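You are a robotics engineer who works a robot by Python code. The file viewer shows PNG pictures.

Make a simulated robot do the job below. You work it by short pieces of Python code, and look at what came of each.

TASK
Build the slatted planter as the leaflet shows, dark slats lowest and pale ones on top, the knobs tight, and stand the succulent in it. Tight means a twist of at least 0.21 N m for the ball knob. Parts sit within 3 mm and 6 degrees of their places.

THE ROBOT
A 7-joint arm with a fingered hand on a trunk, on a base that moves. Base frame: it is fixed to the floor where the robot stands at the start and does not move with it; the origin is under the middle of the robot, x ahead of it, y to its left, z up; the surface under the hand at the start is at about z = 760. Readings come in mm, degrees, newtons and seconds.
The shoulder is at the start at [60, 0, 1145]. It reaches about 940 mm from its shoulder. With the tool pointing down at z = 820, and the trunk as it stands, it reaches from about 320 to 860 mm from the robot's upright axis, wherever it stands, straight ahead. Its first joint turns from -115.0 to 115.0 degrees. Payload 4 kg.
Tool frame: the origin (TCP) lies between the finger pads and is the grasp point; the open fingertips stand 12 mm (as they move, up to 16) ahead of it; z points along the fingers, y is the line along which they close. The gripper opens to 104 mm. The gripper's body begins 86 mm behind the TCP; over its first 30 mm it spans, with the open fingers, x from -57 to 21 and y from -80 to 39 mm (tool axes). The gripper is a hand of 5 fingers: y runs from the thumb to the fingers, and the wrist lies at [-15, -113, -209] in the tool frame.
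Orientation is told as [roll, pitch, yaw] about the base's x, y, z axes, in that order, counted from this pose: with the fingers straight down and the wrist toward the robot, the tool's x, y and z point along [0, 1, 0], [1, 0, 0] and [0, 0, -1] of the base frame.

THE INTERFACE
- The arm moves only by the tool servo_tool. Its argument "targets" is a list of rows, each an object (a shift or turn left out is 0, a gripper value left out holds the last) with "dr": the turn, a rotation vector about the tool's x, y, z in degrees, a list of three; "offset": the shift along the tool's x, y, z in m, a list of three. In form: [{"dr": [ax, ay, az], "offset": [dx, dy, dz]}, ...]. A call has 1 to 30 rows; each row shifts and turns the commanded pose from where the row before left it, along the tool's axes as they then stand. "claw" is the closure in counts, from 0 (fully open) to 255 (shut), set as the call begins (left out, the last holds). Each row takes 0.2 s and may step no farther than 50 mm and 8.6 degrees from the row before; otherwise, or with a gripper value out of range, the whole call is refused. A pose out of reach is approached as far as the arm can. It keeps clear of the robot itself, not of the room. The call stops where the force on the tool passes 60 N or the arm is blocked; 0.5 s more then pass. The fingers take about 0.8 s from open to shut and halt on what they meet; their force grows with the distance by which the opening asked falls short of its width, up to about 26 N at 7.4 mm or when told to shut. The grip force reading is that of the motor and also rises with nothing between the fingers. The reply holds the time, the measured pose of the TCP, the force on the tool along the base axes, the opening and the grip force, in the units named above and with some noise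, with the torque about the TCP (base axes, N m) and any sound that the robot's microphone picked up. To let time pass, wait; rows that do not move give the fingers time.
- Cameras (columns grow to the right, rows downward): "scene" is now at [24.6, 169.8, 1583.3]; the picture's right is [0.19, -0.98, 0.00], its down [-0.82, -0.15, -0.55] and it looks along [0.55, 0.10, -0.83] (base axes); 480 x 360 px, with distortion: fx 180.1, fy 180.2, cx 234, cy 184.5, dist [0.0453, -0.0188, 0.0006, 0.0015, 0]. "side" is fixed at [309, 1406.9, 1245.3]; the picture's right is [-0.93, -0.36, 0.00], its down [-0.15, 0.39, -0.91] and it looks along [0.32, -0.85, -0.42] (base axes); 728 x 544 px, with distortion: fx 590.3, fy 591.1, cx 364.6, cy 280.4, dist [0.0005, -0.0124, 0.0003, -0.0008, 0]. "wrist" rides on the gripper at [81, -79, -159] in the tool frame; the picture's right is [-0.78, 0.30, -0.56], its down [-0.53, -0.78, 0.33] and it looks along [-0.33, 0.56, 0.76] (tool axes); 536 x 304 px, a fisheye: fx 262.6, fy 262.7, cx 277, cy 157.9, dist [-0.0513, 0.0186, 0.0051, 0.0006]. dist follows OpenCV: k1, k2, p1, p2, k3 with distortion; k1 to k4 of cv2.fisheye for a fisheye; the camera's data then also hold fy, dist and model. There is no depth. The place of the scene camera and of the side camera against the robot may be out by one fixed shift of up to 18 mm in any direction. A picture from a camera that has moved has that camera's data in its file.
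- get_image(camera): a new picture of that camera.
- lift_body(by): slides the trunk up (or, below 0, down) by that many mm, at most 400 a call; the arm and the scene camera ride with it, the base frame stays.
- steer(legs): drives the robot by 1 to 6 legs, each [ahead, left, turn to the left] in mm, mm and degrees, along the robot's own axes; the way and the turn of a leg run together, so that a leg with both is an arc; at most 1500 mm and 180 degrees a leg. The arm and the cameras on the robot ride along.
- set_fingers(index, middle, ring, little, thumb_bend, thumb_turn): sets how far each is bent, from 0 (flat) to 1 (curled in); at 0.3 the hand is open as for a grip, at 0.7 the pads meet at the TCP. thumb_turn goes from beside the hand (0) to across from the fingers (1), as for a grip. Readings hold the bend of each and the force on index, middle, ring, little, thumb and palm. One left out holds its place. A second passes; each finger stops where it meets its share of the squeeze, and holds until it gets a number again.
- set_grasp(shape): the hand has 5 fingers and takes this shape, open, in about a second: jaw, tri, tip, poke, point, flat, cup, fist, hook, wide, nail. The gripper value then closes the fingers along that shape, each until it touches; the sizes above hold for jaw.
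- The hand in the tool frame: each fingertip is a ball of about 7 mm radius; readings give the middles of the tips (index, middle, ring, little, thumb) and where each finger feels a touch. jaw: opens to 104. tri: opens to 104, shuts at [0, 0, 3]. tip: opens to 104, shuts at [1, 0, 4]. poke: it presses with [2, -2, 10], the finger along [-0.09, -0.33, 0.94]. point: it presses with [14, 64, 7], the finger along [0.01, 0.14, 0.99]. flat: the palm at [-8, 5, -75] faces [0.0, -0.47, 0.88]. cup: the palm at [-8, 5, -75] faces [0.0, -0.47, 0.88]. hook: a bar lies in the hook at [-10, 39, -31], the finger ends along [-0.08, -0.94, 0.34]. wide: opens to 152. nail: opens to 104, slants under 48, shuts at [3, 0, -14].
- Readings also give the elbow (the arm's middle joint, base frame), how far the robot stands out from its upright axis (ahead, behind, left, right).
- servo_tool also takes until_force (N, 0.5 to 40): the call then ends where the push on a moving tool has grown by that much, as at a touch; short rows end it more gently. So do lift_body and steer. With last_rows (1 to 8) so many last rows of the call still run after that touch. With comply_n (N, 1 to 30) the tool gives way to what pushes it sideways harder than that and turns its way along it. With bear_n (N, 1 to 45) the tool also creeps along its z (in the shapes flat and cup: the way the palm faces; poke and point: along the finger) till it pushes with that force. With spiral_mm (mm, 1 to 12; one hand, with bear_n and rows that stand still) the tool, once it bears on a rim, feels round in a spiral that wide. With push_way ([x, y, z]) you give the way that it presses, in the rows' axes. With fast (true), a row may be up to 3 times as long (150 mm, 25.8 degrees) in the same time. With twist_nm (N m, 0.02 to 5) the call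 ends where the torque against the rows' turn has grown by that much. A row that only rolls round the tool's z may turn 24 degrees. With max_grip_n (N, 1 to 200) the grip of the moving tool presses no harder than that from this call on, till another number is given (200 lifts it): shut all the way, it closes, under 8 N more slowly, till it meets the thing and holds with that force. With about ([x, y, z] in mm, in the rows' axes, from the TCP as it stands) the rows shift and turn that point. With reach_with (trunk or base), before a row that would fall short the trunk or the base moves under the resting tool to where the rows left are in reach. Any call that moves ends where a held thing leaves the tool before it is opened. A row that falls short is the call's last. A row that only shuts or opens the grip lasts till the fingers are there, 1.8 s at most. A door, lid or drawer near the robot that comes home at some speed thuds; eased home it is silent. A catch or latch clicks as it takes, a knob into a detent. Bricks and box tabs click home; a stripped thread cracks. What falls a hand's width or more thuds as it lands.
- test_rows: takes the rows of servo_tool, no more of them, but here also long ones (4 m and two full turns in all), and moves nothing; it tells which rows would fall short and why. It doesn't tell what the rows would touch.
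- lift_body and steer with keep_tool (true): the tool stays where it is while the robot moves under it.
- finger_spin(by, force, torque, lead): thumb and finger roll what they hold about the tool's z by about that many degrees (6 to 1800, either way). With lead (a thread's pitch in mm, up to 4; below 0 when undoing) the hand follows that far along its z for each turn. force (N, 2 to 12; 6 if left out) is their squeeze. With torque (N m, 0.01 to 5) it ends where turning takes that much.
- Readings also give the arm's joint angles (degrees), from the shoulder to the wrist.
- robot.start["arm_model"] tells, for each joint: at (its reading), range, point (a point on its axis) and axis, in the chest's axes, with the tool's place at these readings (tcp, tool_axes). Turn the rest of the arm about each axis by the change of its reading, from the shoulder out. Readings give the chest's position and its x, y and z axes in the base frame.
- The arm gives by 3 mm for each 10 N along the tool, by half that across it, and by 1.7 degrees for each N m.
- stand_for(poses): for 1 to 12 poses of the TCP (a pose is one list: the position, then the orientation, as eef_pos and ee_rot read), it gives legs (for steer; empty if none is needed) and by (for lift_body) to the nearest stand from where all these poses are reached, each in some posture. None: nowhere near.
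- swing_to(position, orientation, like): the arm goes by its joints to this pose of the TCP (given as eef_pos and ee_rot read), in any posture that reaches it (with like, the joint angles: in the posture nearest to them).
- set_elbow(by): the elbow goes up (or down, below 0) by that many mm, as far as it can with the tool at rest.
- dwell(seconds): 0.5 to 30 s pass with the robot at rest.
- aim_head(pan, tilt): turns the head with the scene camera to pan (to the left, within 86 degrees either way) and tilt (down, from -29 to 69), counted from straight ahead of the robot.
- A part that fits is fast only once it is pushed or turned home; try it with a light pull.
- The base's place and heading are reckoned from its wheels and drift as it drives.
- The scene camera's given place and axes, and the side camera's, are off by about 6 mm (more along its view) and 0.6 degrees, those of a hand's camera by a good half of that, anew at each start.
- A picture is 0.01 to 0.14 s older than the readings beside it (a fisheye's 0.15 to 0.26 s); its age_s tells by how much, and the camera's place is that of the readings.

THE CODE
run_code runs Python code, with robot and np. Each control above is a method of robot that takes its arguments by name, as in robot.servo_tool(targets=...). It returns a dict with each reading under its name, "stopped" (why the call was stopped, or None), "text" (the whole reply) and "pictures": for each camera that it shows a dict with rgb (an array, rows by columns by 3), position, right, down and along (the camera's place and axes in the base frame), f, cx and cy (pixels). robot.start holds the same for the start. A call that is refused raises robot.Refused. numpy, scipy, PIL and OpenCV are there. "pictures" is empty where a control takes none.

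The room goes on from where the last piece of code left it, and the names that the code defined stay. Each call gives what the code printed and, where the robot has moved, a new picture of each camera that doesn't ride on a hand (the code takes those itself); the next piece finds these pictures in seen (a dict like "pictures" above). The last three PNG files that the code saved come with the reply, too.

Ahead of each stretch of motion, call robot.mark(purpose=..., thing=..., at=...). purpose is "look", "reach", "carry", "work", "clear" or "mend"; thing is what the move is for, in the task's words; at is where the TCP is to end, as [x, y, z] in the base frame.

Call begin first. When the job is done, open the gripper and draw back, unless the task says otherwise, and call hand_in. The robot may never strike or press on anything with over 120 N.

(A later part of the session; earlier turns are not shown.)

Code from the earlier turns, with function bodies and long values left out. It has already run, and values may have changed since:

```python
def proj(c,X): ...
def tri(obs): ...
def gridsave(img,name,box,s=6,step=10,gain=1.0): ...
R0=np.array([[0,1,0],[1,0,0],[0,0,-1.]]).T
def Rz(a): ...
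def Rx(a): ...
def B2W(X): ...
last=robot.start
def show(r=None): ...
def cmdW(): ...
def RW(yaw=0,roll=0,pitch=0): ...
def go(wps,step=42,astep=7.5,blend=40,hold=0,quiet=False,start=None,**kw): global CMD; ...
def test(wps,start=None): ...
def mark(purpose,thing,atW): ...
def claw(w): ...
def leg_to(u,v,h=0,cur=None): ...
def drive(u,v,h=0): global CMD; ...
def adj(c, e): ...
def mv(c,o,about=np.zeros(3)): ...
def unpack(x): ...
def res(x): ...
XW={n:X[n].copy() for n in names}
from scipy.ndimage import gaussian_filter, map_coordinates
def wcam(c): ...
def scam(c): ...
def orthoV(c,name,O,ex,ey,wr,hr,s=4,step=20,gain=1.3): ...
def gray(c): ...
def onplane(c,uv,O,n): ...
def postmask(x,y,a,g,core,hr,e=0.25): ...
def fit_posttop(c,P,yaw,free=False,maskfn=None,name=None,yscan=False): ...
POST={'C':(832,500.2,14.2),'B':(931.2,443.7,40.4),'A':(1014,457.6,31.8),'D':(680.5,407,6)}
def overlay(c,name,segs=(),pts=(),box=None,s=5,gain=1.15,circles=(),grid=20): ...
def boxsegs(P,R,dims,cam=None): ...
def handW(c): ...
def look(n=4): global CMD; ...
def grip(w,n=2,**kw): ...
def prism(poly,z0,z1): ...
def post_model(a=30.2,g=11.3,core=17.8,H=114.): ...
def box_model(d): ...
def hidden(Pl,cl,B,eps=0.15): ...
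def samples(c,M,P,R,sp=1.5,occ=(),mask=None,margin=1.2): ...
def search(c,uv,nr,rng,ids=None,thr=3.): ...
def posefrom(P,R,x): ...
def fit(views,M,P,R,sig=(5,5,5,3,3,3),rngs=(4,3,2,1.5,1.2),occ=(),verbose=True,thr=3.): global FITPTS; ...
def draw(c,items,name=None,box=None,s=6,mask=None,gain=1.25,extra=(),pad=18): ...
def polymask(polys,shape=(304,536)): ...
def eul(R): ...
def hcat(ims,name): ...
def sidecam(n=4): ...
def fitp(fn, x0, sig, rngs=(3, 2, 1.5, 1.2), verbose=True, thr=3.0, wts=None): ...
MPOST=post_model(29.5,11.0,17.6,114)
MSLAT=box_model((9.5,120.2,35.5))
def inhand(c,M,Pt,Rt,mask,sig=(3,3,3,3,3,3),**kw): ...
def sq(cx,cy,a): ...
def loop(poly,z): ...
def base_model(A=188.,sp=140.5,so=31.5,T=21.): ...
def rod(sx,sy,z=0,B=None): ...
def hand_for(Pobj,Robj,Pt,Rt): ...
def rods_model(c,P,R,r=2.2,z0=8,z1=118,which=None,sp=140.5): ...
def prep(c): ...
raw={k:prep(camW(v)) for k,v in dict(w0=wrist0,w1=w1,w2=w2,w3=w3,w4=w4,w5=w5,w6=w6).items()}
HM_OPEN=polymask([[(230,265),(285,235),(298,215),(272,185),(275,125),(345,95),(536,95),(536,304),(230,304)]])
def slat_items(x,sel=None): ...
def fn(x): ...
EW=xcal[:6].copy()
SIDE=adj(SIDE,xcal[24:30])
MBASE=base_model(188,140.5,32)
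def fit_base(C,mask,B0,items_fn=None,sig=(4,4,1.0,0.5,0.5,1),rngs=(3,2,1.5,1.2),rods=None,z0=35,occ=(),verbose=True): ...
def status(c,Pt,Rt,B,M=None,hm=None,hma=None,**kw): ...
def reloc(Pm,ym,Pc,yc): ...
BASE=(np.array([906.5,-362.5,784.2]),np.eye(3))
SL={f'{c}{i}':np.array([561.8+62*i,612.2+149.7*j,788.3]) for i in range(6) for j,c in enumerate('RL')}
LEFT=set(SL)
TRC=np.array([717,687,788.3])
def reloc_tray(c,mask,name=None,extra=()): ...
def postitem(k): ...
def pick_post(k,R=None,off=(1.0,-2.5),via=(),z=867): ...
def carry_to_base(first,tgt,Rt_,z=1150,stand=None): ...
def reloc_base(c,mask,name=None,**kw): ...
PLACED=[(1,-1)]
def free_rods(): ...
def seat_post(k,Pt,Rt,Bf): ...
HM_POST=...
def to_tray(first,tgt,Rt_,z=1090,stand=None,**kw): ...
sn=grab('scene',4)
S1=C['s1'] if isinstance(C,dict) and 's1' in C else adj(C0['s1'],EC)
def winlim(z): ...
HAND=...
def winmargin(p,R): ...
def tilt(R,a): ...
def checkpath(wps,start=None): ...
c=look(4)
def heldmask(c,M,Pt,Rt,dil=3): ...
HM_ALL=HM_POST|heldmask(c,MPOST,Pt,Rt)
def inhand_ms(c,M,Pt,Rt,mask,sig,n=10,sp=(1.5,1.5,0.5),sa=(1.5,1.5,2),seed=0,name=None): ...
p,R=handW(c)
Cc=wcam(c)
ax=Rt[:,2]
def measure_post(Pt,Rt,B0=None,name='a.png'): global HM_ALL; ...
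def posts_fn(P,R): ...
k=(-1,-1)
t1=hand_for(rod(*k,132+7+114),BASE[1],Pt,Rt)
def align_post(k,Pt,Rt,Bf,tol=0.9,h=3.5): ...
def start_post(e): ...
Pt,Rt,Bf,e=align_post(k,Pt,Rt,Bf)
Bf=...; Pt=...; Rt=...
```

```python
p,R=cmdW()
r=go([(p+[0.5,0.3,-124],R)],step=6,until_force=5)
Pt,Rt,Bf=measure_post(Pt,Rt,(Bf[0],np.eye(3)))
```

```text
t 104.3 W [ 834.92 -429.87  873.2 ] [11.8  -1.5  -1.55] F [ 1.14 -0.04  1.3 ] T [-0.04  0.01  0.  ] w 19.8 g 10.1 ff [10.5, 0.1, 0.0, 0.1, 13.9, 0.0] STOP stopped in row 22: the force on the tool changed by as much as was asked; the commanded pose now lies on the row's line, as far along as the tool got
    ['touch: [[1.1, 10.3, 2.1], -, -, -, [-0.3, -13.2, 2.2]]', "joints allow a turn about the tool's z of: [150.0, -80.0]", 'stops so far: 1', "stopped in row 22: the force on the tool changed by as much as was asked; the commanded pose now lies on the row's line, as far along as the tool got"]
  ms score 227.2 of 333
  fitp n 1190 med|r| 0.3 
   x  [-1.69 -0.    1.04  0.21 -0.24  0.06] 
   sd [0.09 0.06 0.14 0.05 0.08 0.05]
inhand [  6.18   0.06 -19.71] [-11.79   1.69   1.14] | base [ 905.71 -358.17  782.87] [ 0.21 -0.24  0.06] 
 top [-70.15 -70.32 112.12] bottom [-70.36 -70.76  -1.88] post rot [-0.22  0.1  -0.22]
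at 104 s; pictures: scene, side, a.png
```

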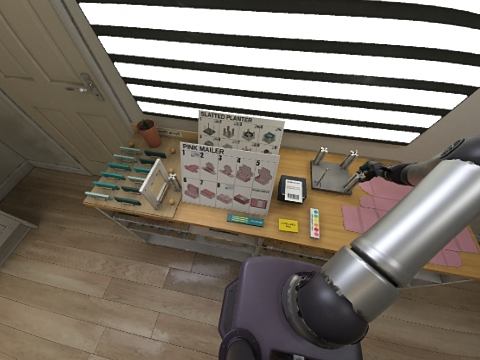

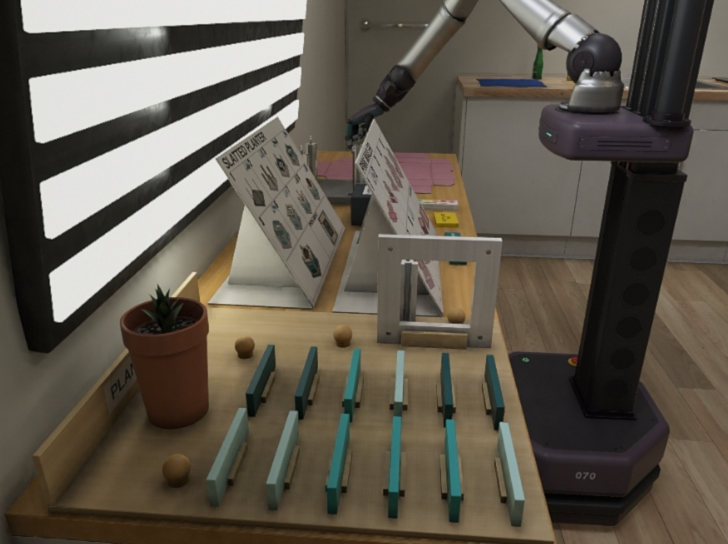

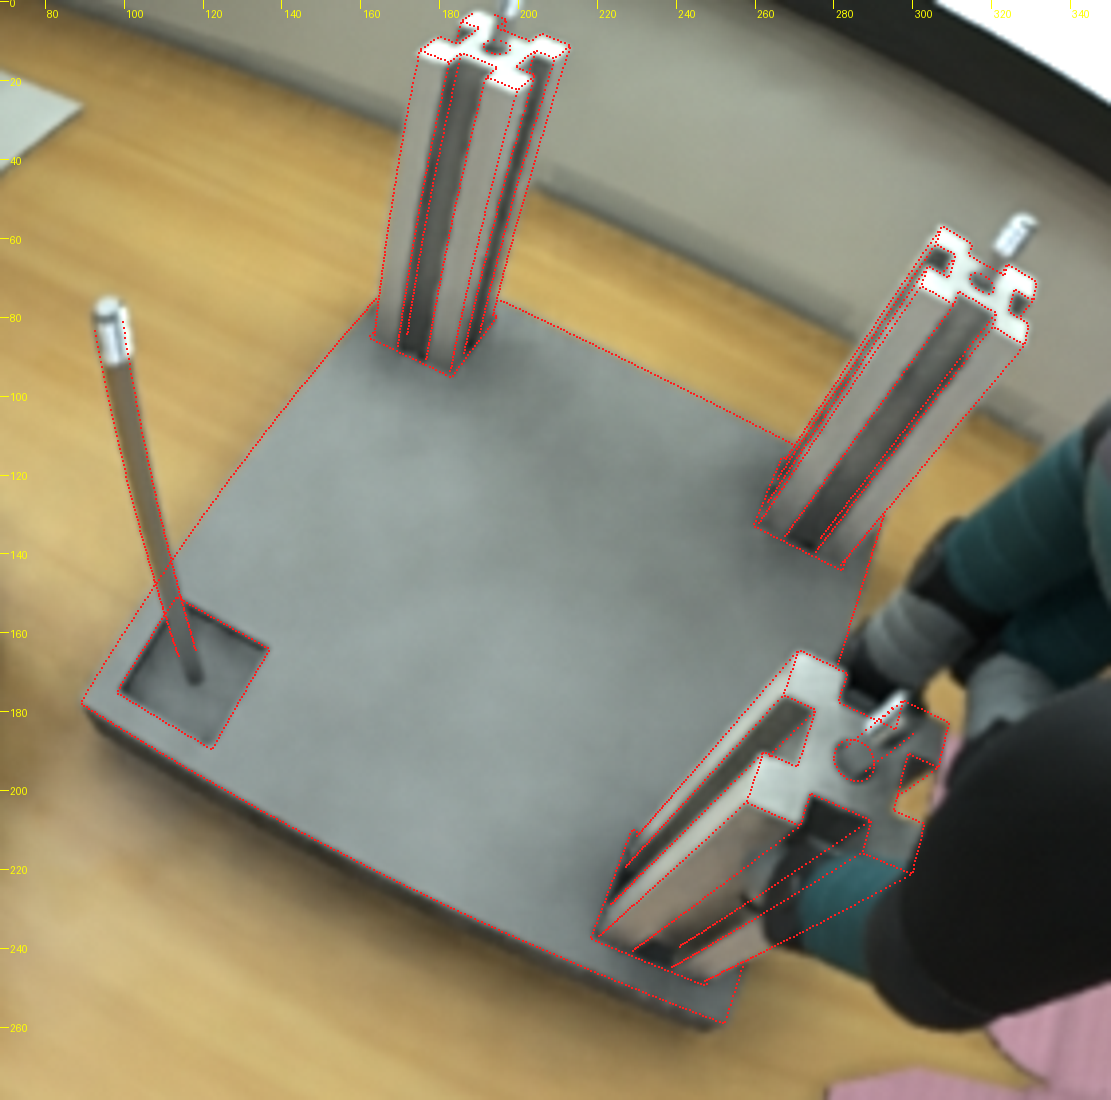

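```python
PBL=tri([(S1,(294.3,220)),(SIDE,(442,314.5))]); print(PBL)
PBL=PBL[0]; PTL=XW['PTL']
def d_leaf(Q):
    e=PTL-PBL; L=np.linalg.norm(e); e=e/L; d=Q-PBL; s=np.clip(d@e,0,L); near=PBL+s[:,None]*e; near[:,1]=np.minimum(near[:,1],Q[:,1]); return np.linalg.norm(Q-near,axis=1)
def d_box(Q,lo,hi): return np.linalg.norm(np.maximum(np.maximum(np.array(lo)-Q,Q-np.array(hi)),0),axis=1)
u,v,y=POST['D']
for a in (0,-8,-12,-15,-18):
    Q=np.array([u+3,v-1,871])+HAND[:,:3]@tilt(RW(y),a).T
    dl=d_leaf(Q)-HAND[:,3]; df=d_box(Q,[548,462,770],[724,474,947])-HAND[:,3]
    print(a,dl.min().round(1),dl.argmin(),df.min().round(1),df.argmin())
print(fit_posttop(scam(sn) if False else S1,np.array([u,v,884.2]),6))
```

```text
(array([619.04, 357.08, 764.1 ]), [[-0.1, 0.2], [-0.4, -0.3]])
0 -2.4 1 32.1 3
-8 4.7 1 20.2 3
-12 8.8 1 14.3 3
-15 11.9 1 9.9 3
-18 15.2 1 5.6 3
(array([680.8 , 406.17,   5.27,  -0.23]), np.float64(22.75034403693879))
at 104 s; pictures: none, as the robot has not moved
```

```python
PLACED.append(k)
RD=tilt(RW(y),-13)
p,R=cmdW()
wps=[(p+[0,0,70],R),([740,-330,1060],RW(5)),([600,0,1085],tilt(RW(y),-6)),([670,400,1075],RD),([u,v,980],RD),([u,v,871],RD)]
test(wps)
```

```text
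every row is in reach
fingertips at the last pose, as now bent (base frame): [[543.0, 591.0, 865.0], [527.0, 590.0, 926.0], [530.0, 575.0, 937.0], [533.0, 565.0, 945.0], [517.0, 580.0, 866.0]]
at 104 s; pictures: scene, side
```

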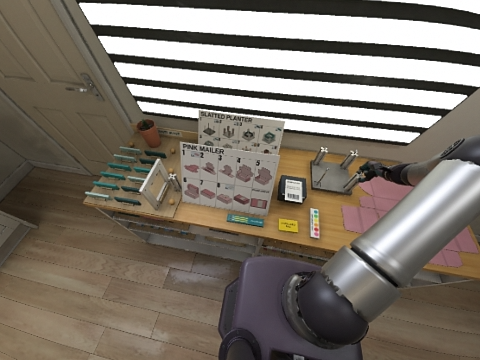

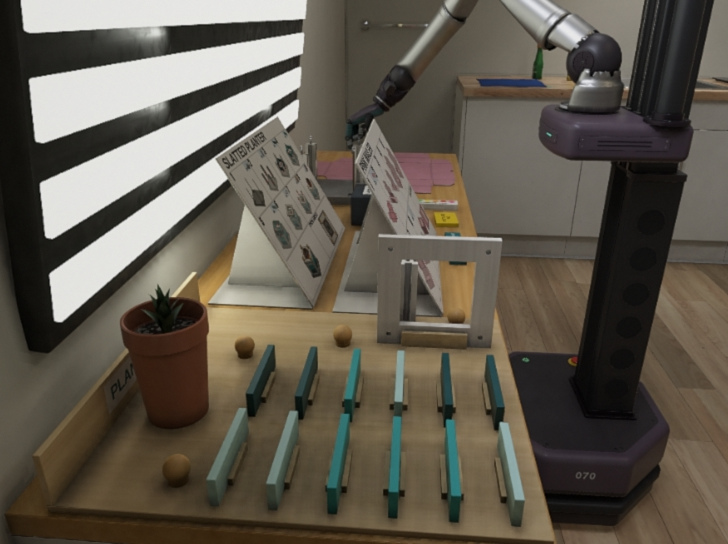

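```python
mark('clear','corner post',[835,-430,945])
r=grip(48,2)
p,R=cmdW()
mark('reach','corner post',[u,v,871])
r=go([(p+[0,0,75],R),([760,-330,1000],RW(3)),([650,-50,1030],tilt(RW(y),-6)),([670,400,1020],RD)],step=46,blend=60,hold=2)
print(r['elbow'],B2W(r['elbow']),r['joint angles'])
c=look(4); reloc_tray(c,HM_OPEN,'a.png',[postitem('D')])
Cc=wcam(c); P,Q=fit([(Cc,HM_OPEN)],MPOST,[u,v,884.2],Rz(y),sig=(3,3,0.5,0.2,0.2,3)); print(P,eul(Q)); print(fit_posttop(Cc,P,y))
gridsave(c['rgb'],'b.png',(0,0,536,304),2.8,20)
```

```text
t 105.8 W [ 836.5  -431.19  872.9 ] [11.8  -1.6  -1.55] F [ 0.16 -0.15 -0.1 ] T [-0.02  0.01  0.04] w 49.0 g 0.1 ff [0.0, 0.1, 0.1, 0.0, 0.0, 0.1] STOP None
    ['mean force: [0.02, -0.06, 0.1]', "joints allow a turn about the tool's z of: [150.0, -80.0]", 'stops so far: 1']
t 112.1 W [ 665.9   400.91 1017.6 ] [-13.3   -0.1    6.35] F [-0.54  0.27  0.5 ] T [0.02 0.03 0.01] w 49.1 g 0.1 ff [0.0, 0.1, 0.0, 0.0, 0.0, 0.1] STOP None
    ['mean force: [-0.46, -0.02, 0.32]', "joints allow a turn about the tool's z of: [30.0, -120.0]", 'stops so far: 1']
[258.6, 249.1, 1296.8] [ 318.03  164.32 1296.8 ] [-83.6, 64.1, -47.7, 51.8, 5.1, 60.9, 50.8]
  fitp n 645 med|r| 0.37 
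   x  [-1.35  4.67 -0.73  3.87] 
   sd [0.14 0.12 0.04 0.3 ]
  reloc shift [ 1.35 -4.67] turn 0.73 rob [ 235.37 -162.33    1.28]
  fit n 228 med|r| 0.16 dx [ 1.47 -1.23  0.08 -0.05  0.01  0.37] sd [0.22 0.19 0.46 0.14 0.15 0.49]
[681.97 405.77 884.28] [-0.05  0.02  6.37]
(array([682.2 , 405.69,   7.62,   0.61]), np.float64(19.519597383569067))
at 112 s; pictures: scene, side, a.png, b.png
```

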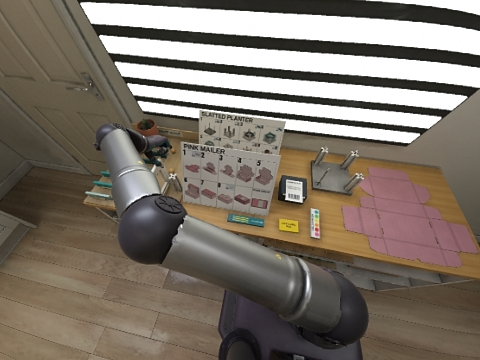

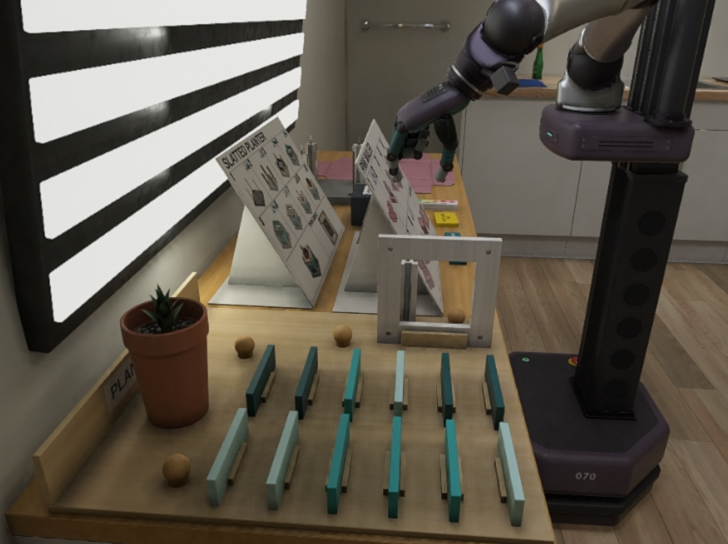

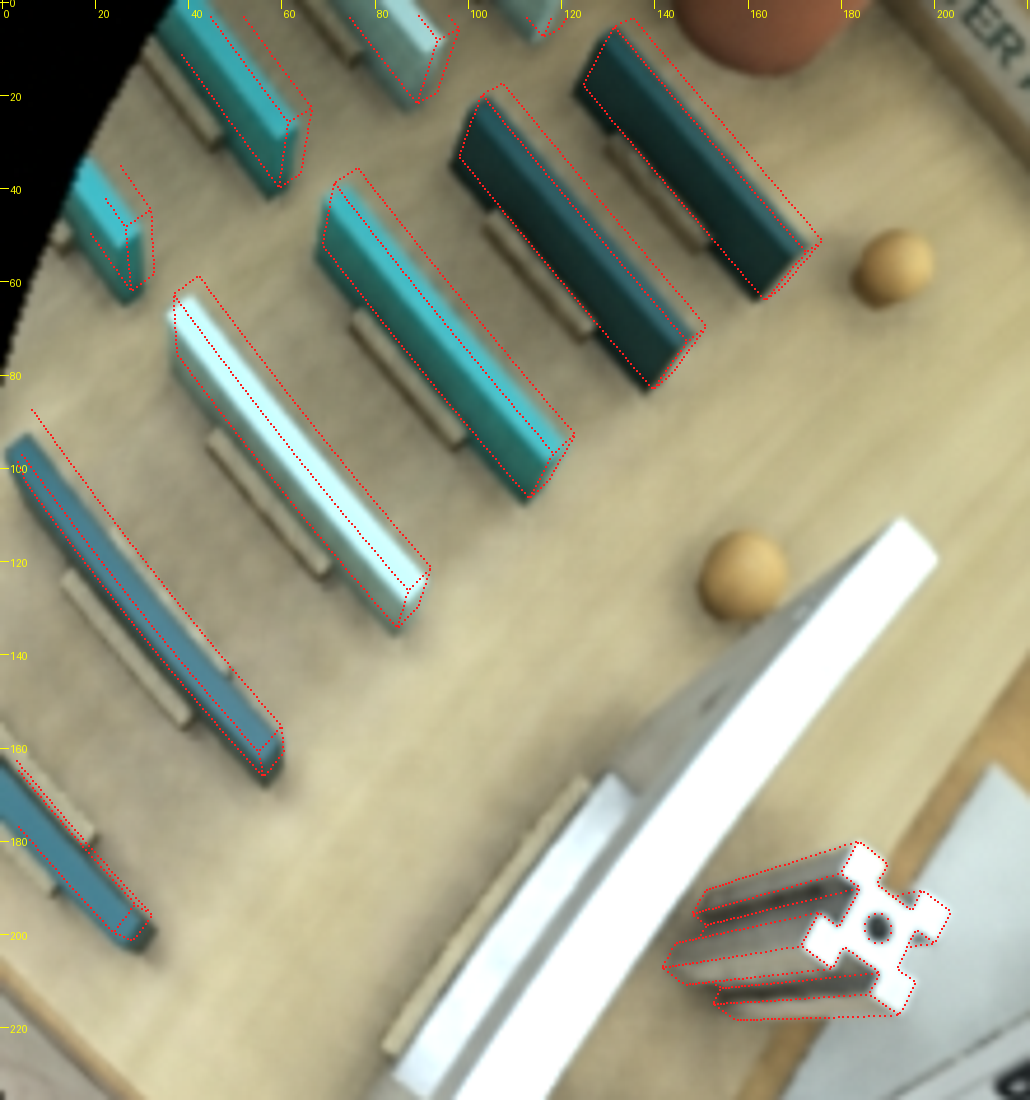

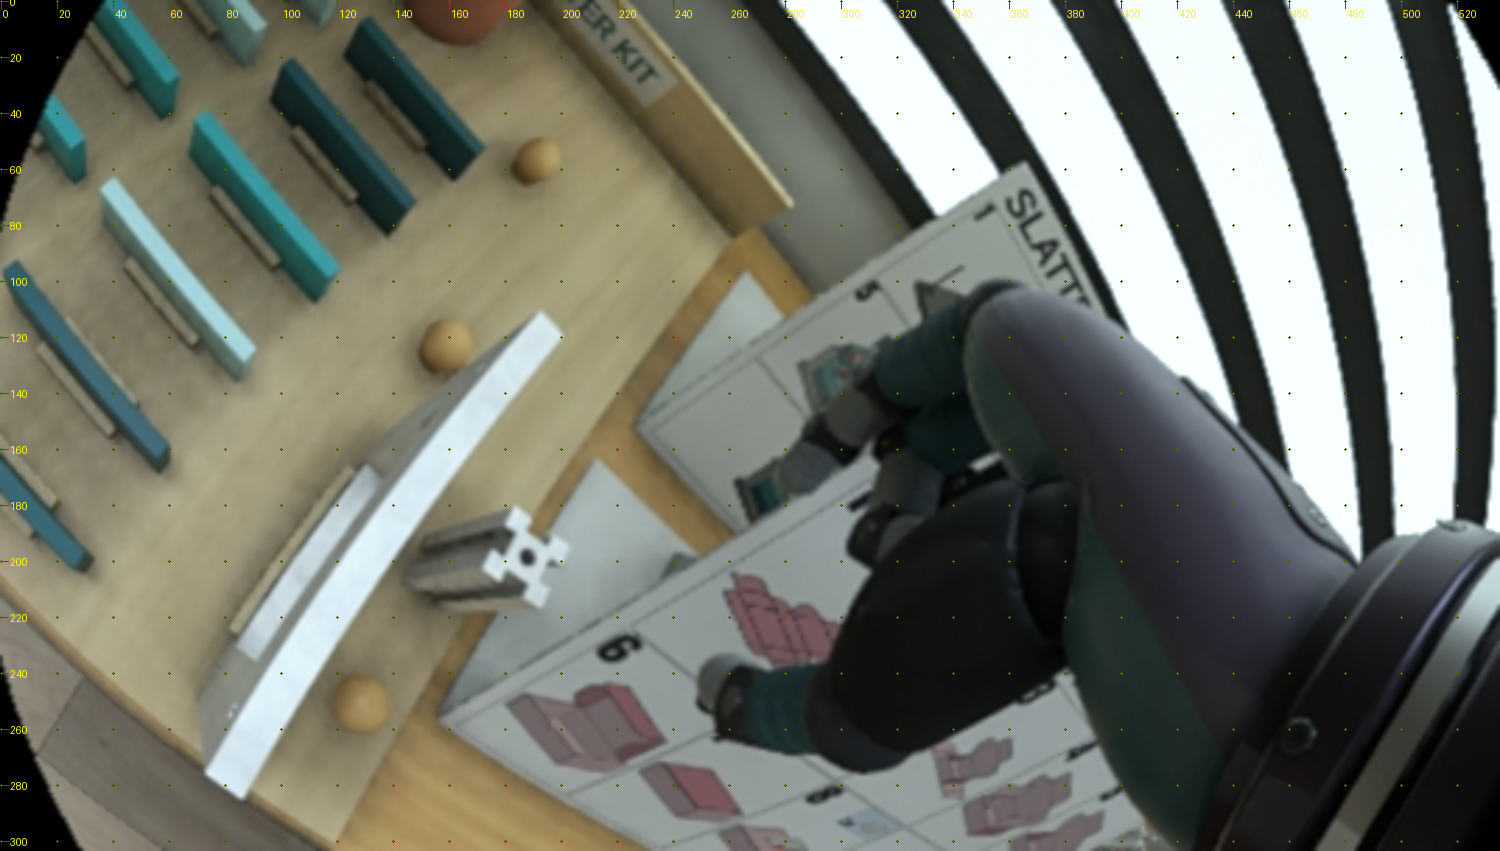

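```python
def coarse(C,mask,items,rng=14,st=1.5):
    prep(C)
    if 'gx' not in C:
        sm=[gaussian_filter(C['rgb'][...,k].astype(float),0.8) for k in range(3)]
        C['gx']=np.stack([np.gradient(s,axis=1) for s in sm],-1); C['gy']=np.stack([np.gradient(s,axis=0) for s in sm],-1)
    PW=[];NR=[]
    for k,(M,P,R) in enumerate(items):
        pts,dirs,ids=samples(C,M,P,R,sp=3,occ=[it for j,it in enumerate(items) if j!=k],mask=mask)
        if not len(pts): continue
        uv=proj(C,pts@R.T+P); t=proj(C,(pts+0.1*dirs)@R.T+P)-uv; t/=np.linalg.norm(t,axis=1,keepdims=True); PW.append(pts@R.T+P); NR.append(np.c_[-t[:,1],t[:,0]])
    PW=np.vstack(PW); NR=np.vstack(NR); g=np.arange(-rng,rng+0.01,st); best=[]
    H_,W_=C['rgb'].shape[:2]
    for du in g:
        for dv in g:
            uv=np.clip(np.round(proj(C,PW+[du,dv,0])).astype(int),0,[W_-1,H_-1])
            G=np.linalg.norm(C['gx'][uv[:,1],uv[:,0]]*NR[:,:1]+C['gy'][uv[:,1],uv[:,0]]*NR[:,1:],axis=1)
            best.append((np.sqrt(G).mean(),du,dv))
    best.sort(reverse=True); return np.array(best[0][1:])
def reloc_tray(c,mask,name=None,extra=()):
    C=prep(wcam(c))
    def fn(x):
        Q=Rz(x[2]); T=lambda P:TRC+Q@(P-TRC)+[x[0],x[1],x[3]]
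        return [(C,mask,[(MSLAT,T(SL[k]),Q) for k in sorted(LEFT)]+[(M,T(P),Q@R) for M,P,R in extra])]
    d=coarse(C,mask,fn(np.zeros(4))[0][2]); print('  coarse',d)
    x=fitp(fn,np.r_[d,0,0],[6,6,1,1.5],rngs=(3,2,1.5,1.2))
    if name: draw(C,fn(x)[0][2],name,mask=mask)
    reloc(TRC+[x[0],x[1],0],x[2],TRC,0); return x
def frame_model(A=175.,I=107.,T=12.,hole=3.6):
    S=prism(sq(0,0,A),-T/2,T/2)+prism(sq(0,0,I),-T/2,T/2); t=np.linspace(0,2*np.pi,9)
    for sx in(-1,1):
        for sy in(-1,1):
            for z in(-T/2,T/2): S+=loop([(sx*70.25+hole*np.cos(a),sy*70.25+hole*np.sin(a)) for a in t[:-1]],z)
    a,i,h=A/2,I/2,T/2
    return dict(S=np.array(S,float),B=np.array([([-a,-a,-h],[a,-i,h]),([-a,i,-h],[a,a,h]),([-a,-a,-h],[-i,a,h]),([i,-a,-h],[a,a,h])]))
x=reloc_tray(c,HM_OPEN,'a.png')
Cc=prep(wcam(c))
def fn(x): 
    it=[(frame_model(x[4],107,x[5]),x[:3],Rz(x[3])@Rx(90)),(MPOST,np.r_[x[6:8],884.2+xz],Rz(x[8]))]
    return [(Cc,HM_OPEN,it),(SIDE,None,it[:1]),(prep(W1n),HM_OPEN,it[:1])]
xz=x[3]; W1n=adj(raw['w1'],EW)
d=coarse(Cc,HM_OPEN,[postitem('D')]); print(d)
x=fitp(fn,[636,468,858.5,0,175,12,u+d[0],v+d[1],6.5],[3,3,2,1,1,2,3,3,3],rngs=(4,3,2,1.5,1.2))
draw(Cc,fn(x)[0][2],'b.png');
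```

```text
coarse [-3.5  1. ]
  fitp n 975 med|r| 0.16 
   x  [-4.01 -0.65  1.01 -1.25] 
   sd [0.09 0.15 0.04 0.16]
  reloc shift [4.01 0.65] turn -1.01 rob [ 224.54 -153.16    0.27]
[ 1.  -0.5]
  fitp n 1575 med|r| 0.15 
   x  [636.65 468.01 857.95   0.06 175.91  11.94 681.51 406.55   5.35] 
   sd [0.07 0.03 0.08 0.03 0.13 0.05 0.13 0.12 0.49]
at 112 s; pictures: a.png, b.png
```

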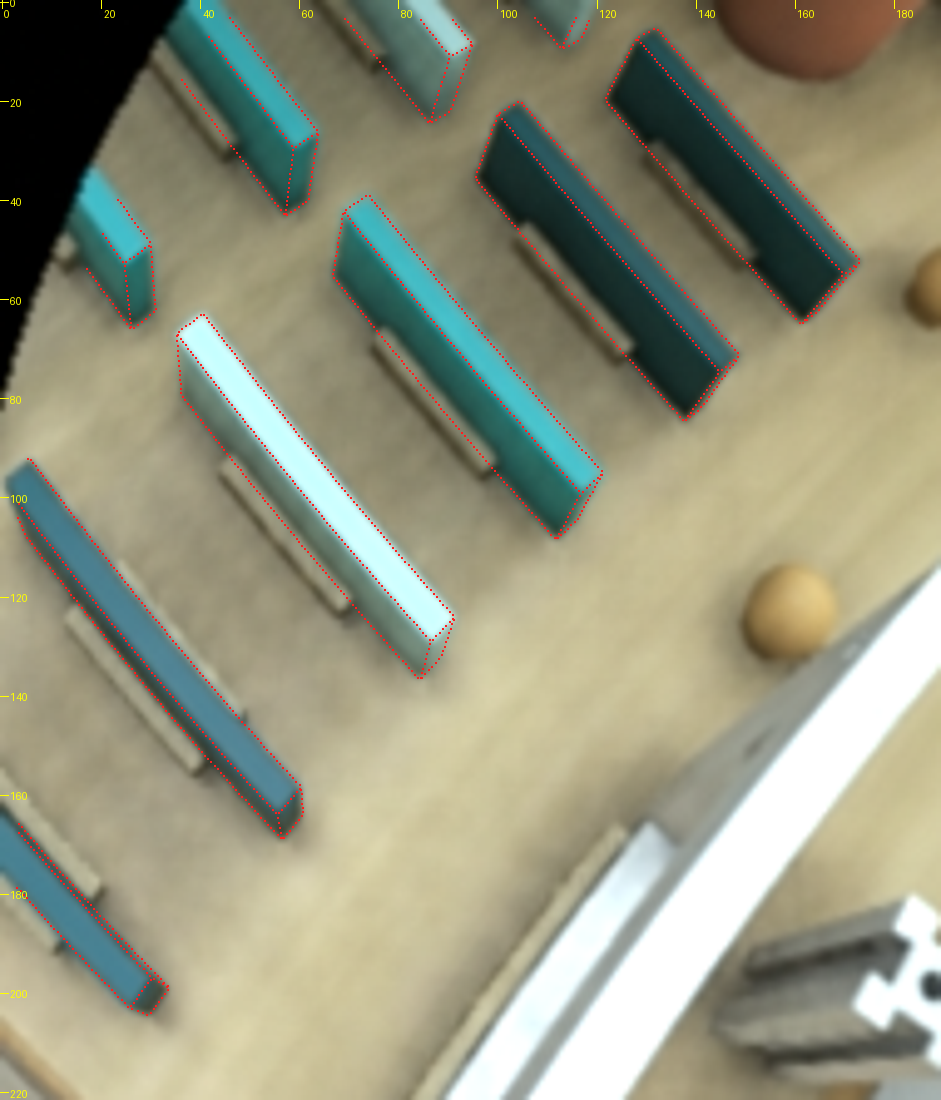

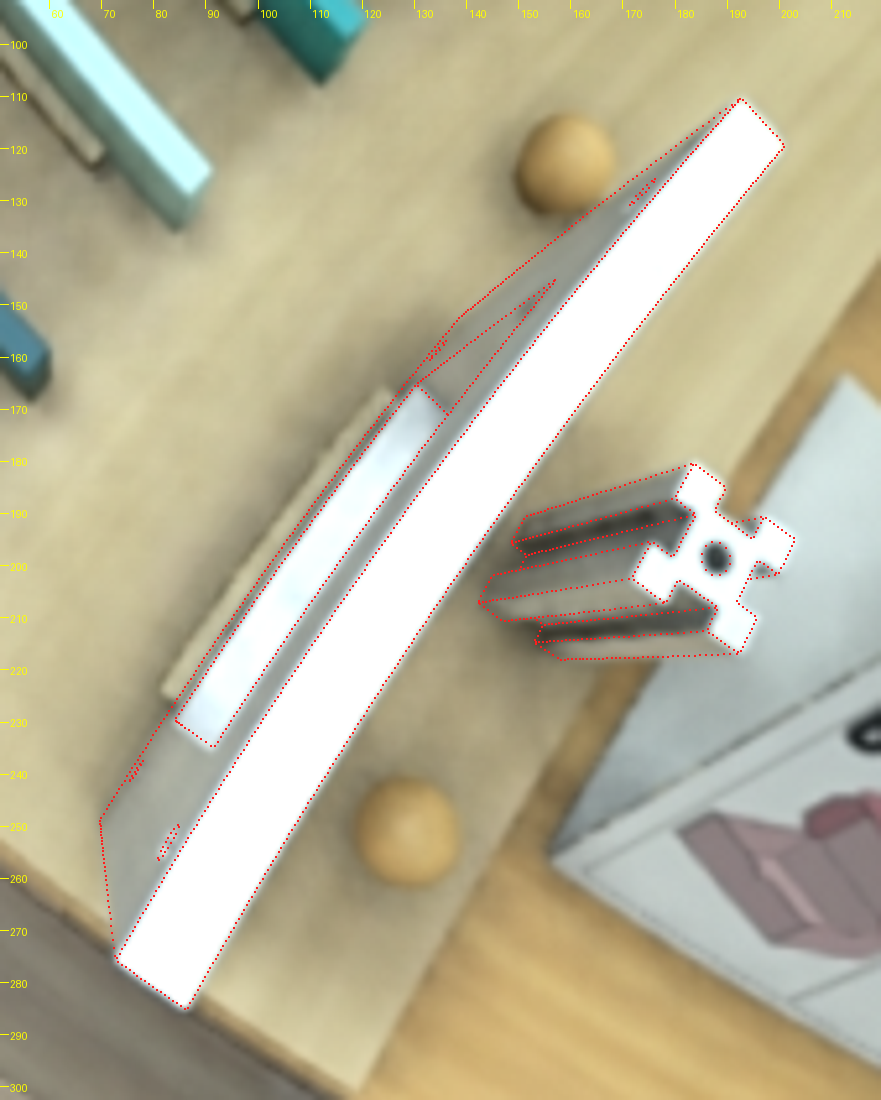

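```python
FRAME0=(np.array([636.65,468.0,858.0]),Rx(90)); MFRAME=frame_model(175.6,107,11.8)
u,v,y=681.5,406.5,5.8; RD=tilt(RW(y),-13)
tgt=np.array([u,v,870])-RW(y)@np.array([0.3,-1.8,0])
r=go([(tgt+[0,0,90],RD),(tgt,RD)],step=25,blend=30,hold=2)
c=look(4); Cc=wcam(c); p,Rh=handW(c)
P,Q=fit([(Cc,HM_OPEN)],MPOST,[u,v,884.2],Rz(y),sig=(3,3,0.5,0.3,0.3,2)); print('post',P,eul(Q),'in tool',Rh.T@(P-p),'rel',RW(y).T@(P-p))
draw(Cc,[(MPOST,P,Q)],'a.png',mask=HM_OPEN,pad=40);
```

```text
t 114.0 W [682.77 404.56 871.9 ] [-12.9    0.1    5.67] F [-0.47 -0.17  0.8 ] T [0.06 0.01 0.  ] w 49.1 g 0.0 ff [0.1, 0.1, 0.1, 0.0, 0.0, 0.0] STOP None
    ['mean force: [0.44, 0.51, -0.04]', "joints allow a turn about the tool's z of: [30.0, -110.0]", 'stops so far: 1']
  fit n 69 med|r| 0.3 dx [ 0.32  0.78  0.09  0.01 -0.05  0.14] sd [0.31 0.44 0.45 0.19 0.24 1.01]
post [681.82 407.28 884.29] [ 0.   -0.05  5.94] in tool [  0.14  -2.82 -11.73] rel [  2.77  -2.8  -11.4 ]
at 114 s; pictures: scene, side, a.png
```

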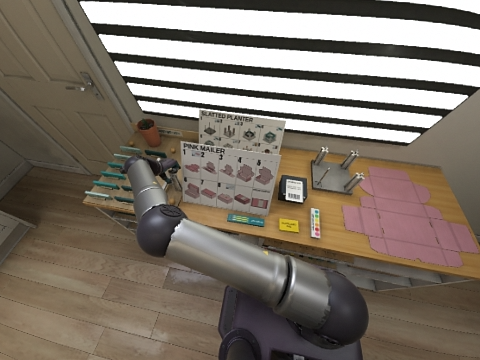

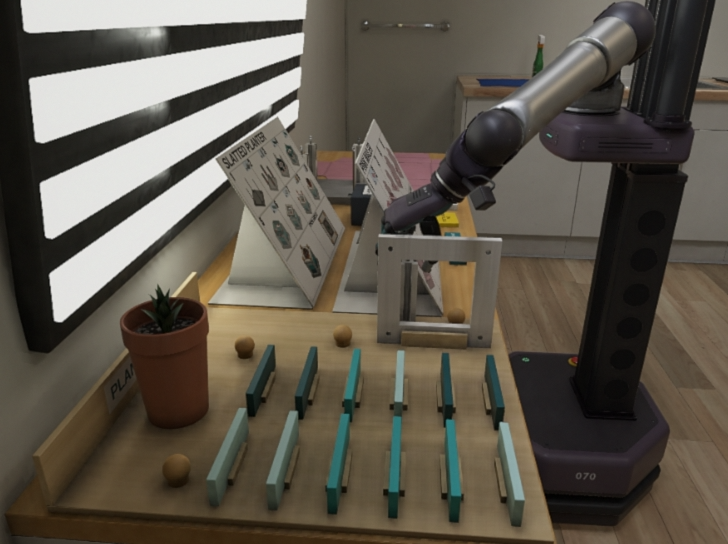

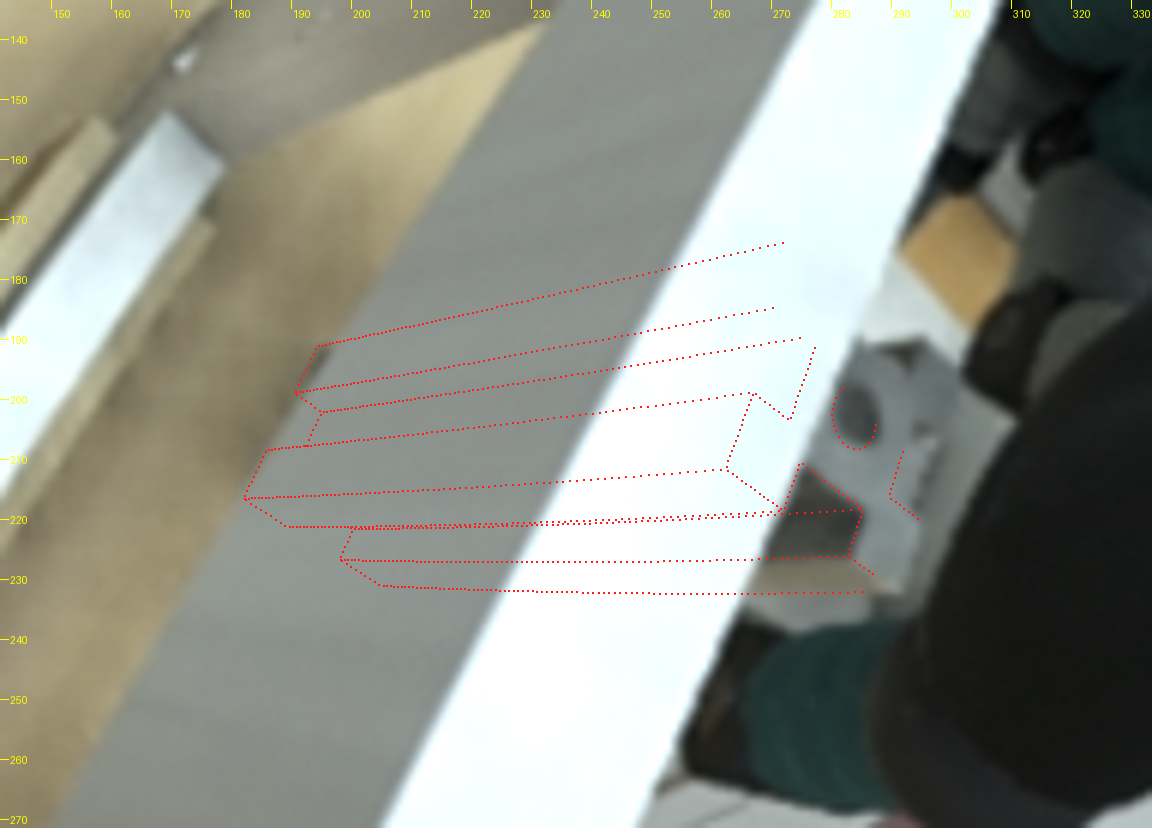

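```python
p,R=cmdW()
r=go([(p+[-0.5,2.2,-2.0],R)],quiet=True)
r=grip(None,2,max_grip_n=10)
print(r['fingertips'])
mark('carry','corner post',[838,-292,880])
p,R=cmdW()
r=go([(p+[-2,0,110],R),([660,400,1075],R)],step=36,hold=2)
c=look(4)
Pt0,Rt0=RD.T@np.array([-1.5,1,14.5]),RD.T@Rz(y)
Pt,Rt=inhand_ms(c,MPOST,Pt0,Rt0,HM_POST,(3,3,2,3,3,3),n=14,sp=(2,2,1.5),name='a.png'); print(Pt,eul(RD@Rt),Pt+Rt@[0,0,-114])
```

```text
t 116.6 W [683.41 407.61 868.9 ] [-12.9    0.1    5.67] F [-0.95 -0.02 -0.4 ] T [-0.04 -0.03 -0.02] w 18.0 g 10.0 ff [9.4, 0.1, 0.1, 0.0, 10.2, 0.1] STOP None
    ['mean force: [-0.05, 0.07, 0.09]', 'touch: [[0.3, 9.9, 3.8], -, -, -, [0.1, -15.0, 2.6]]', "joints allow a turn about the tool's z of: [20.0, -110.0]", 'stops so far: 1']
[[0.2, 11.9, 4.0], [-8.6, -2.8, -52.0], [-24.7, -6.5, -59.9], [-36.6, -7.1, -65.9], [-0.4, -17.9, 1.3]]
t 118.5 W [ 657.66  400.98 1074.  ] [-12.9    0.1    5.67] F [0.49 0.58 1.1 ] T [ 0.01 -0.    0.01] w 15.3 g 9.9 ff [11.2, 0.1, 0.1, 0.0, 13.0, 0.0] STOP None
    ['mean force: [-0.09, -0.2, 0.05]', 'touch: [[0.4, 10.2, 4.4], -, -, -, [0.5, -15.8, 1.1]]', "joints allow a turn about the tool's z of: [30.0, -120.0]", 'stops so far: 1']
  ms score 287.9 of 477
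[ -0.39  -2.51 -16.49] [-6.23  1.05  6.9 ] [13.01 -4.36 96.7 ]
at 119 s; pictures: scene, side, a.png
```

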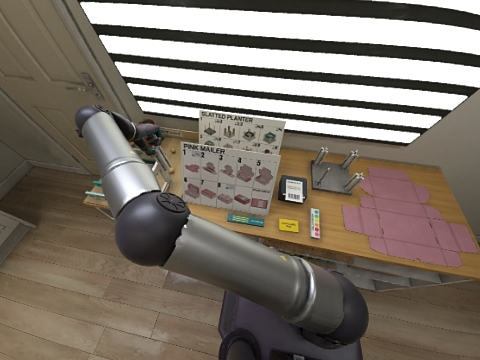

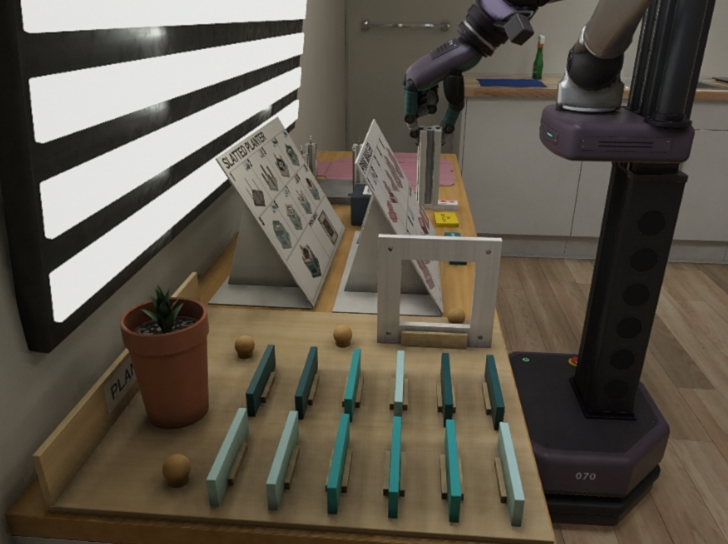

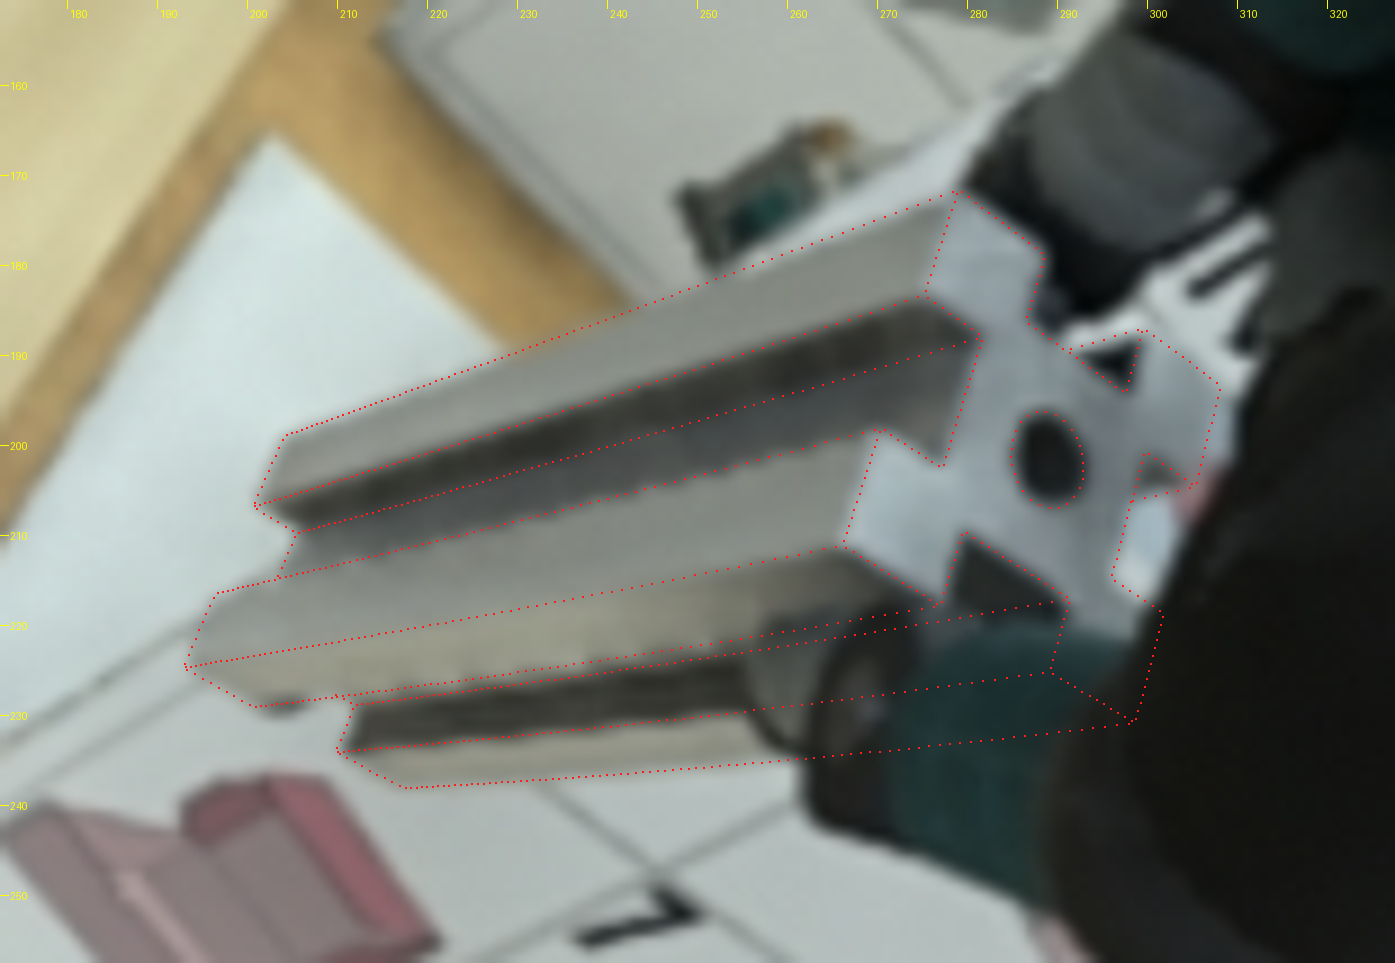

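```python
def reloc_base(c,mask,name=None,items_fn=None,**kw):
    C=wcam(c); d=coarse(C,mask,[(MBASE,*BASE)]+(items_fn(*BASE) if items_fn else []),rng=12); print('  coarse',d)
    Bf=fit_base(C,mask,(BASE[0]+np.r_[d,0],BASE[1]),sig=(6,6,1.5,0.05,0.05,1),rngs=(3,2,1.5,1.2),items_fn=items_fn,**kw)
    if name: draw(C,[(MBASE,*Bf)]+(items_fn(*Bf) if items_fn else []),name,mask=mask,pad=30)
    reloc(Bf[0],eul(Bf[1])[2],BASE[0],0)
k=(-1,1)
t1=hand_for(rod(*k,132+35+114),BASE[1],Pt,Rt)
r=go([([645,0,1075],t1[1]),([730,-240,1075],t1[1]),t1],step=44,blend=70,hold=2)
c=look(4)
Pt,Rt=inhand_ms(c,MPOST,Pt,Rt,HM_POST,(3,3,2,3,3,3),n=8,sp=(1,1,1),name='b.png'); print(Pt,eul(R0@Rt),Pt+Rt@[0,0,-114])
HM_ALL=HM_POST|heldmask(c,MPOST,Pt,Rt)
reloc_base(c,HM_ALL,'a.png',items_fn=posts_fn,rods=free_rods())
```

```text
t 124.6 W [ 838.93 -292.5  1054.  ] [-6.9  -0.8  -1.33] F [ 0.11 -0.98 -1.  ] T [-0.02 -0.03  0.03] w 15.2 g 9.5 ff [11.3, 0.0, 0.1, 0.1, 14.3, 0.0] STOP None
    ['mean force: [0.17, 0.0, -0.49]', 'touch: [[1.0, 7.6, 2.8], -, -, -, [-0.5, -15.0, 2.6]]', "joints allow a turn about the tool's z of: [160.0, -130.0]", 'stops so far: 1']
  ms score 268.6 of 462
[  0.58  -2.61 -17.39] [4.37 0.86 2.63] [ 9.18 -4.71 96.26]
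  coarse [0. 0.]
  fitp n 690 med|r| 0.24 
   x  [ 0.1  -0.02 -1.95 -0.03  0.02  0.06] 
   sd [0.11 0.11 0.32 0.05 0.05 0.06]
  reloc shift [-0.1   0.02] turn -0.06 rob [ 224.68 -152.37    0.21]
at 125 s; pictures: scene, side, b.png, a.png
```

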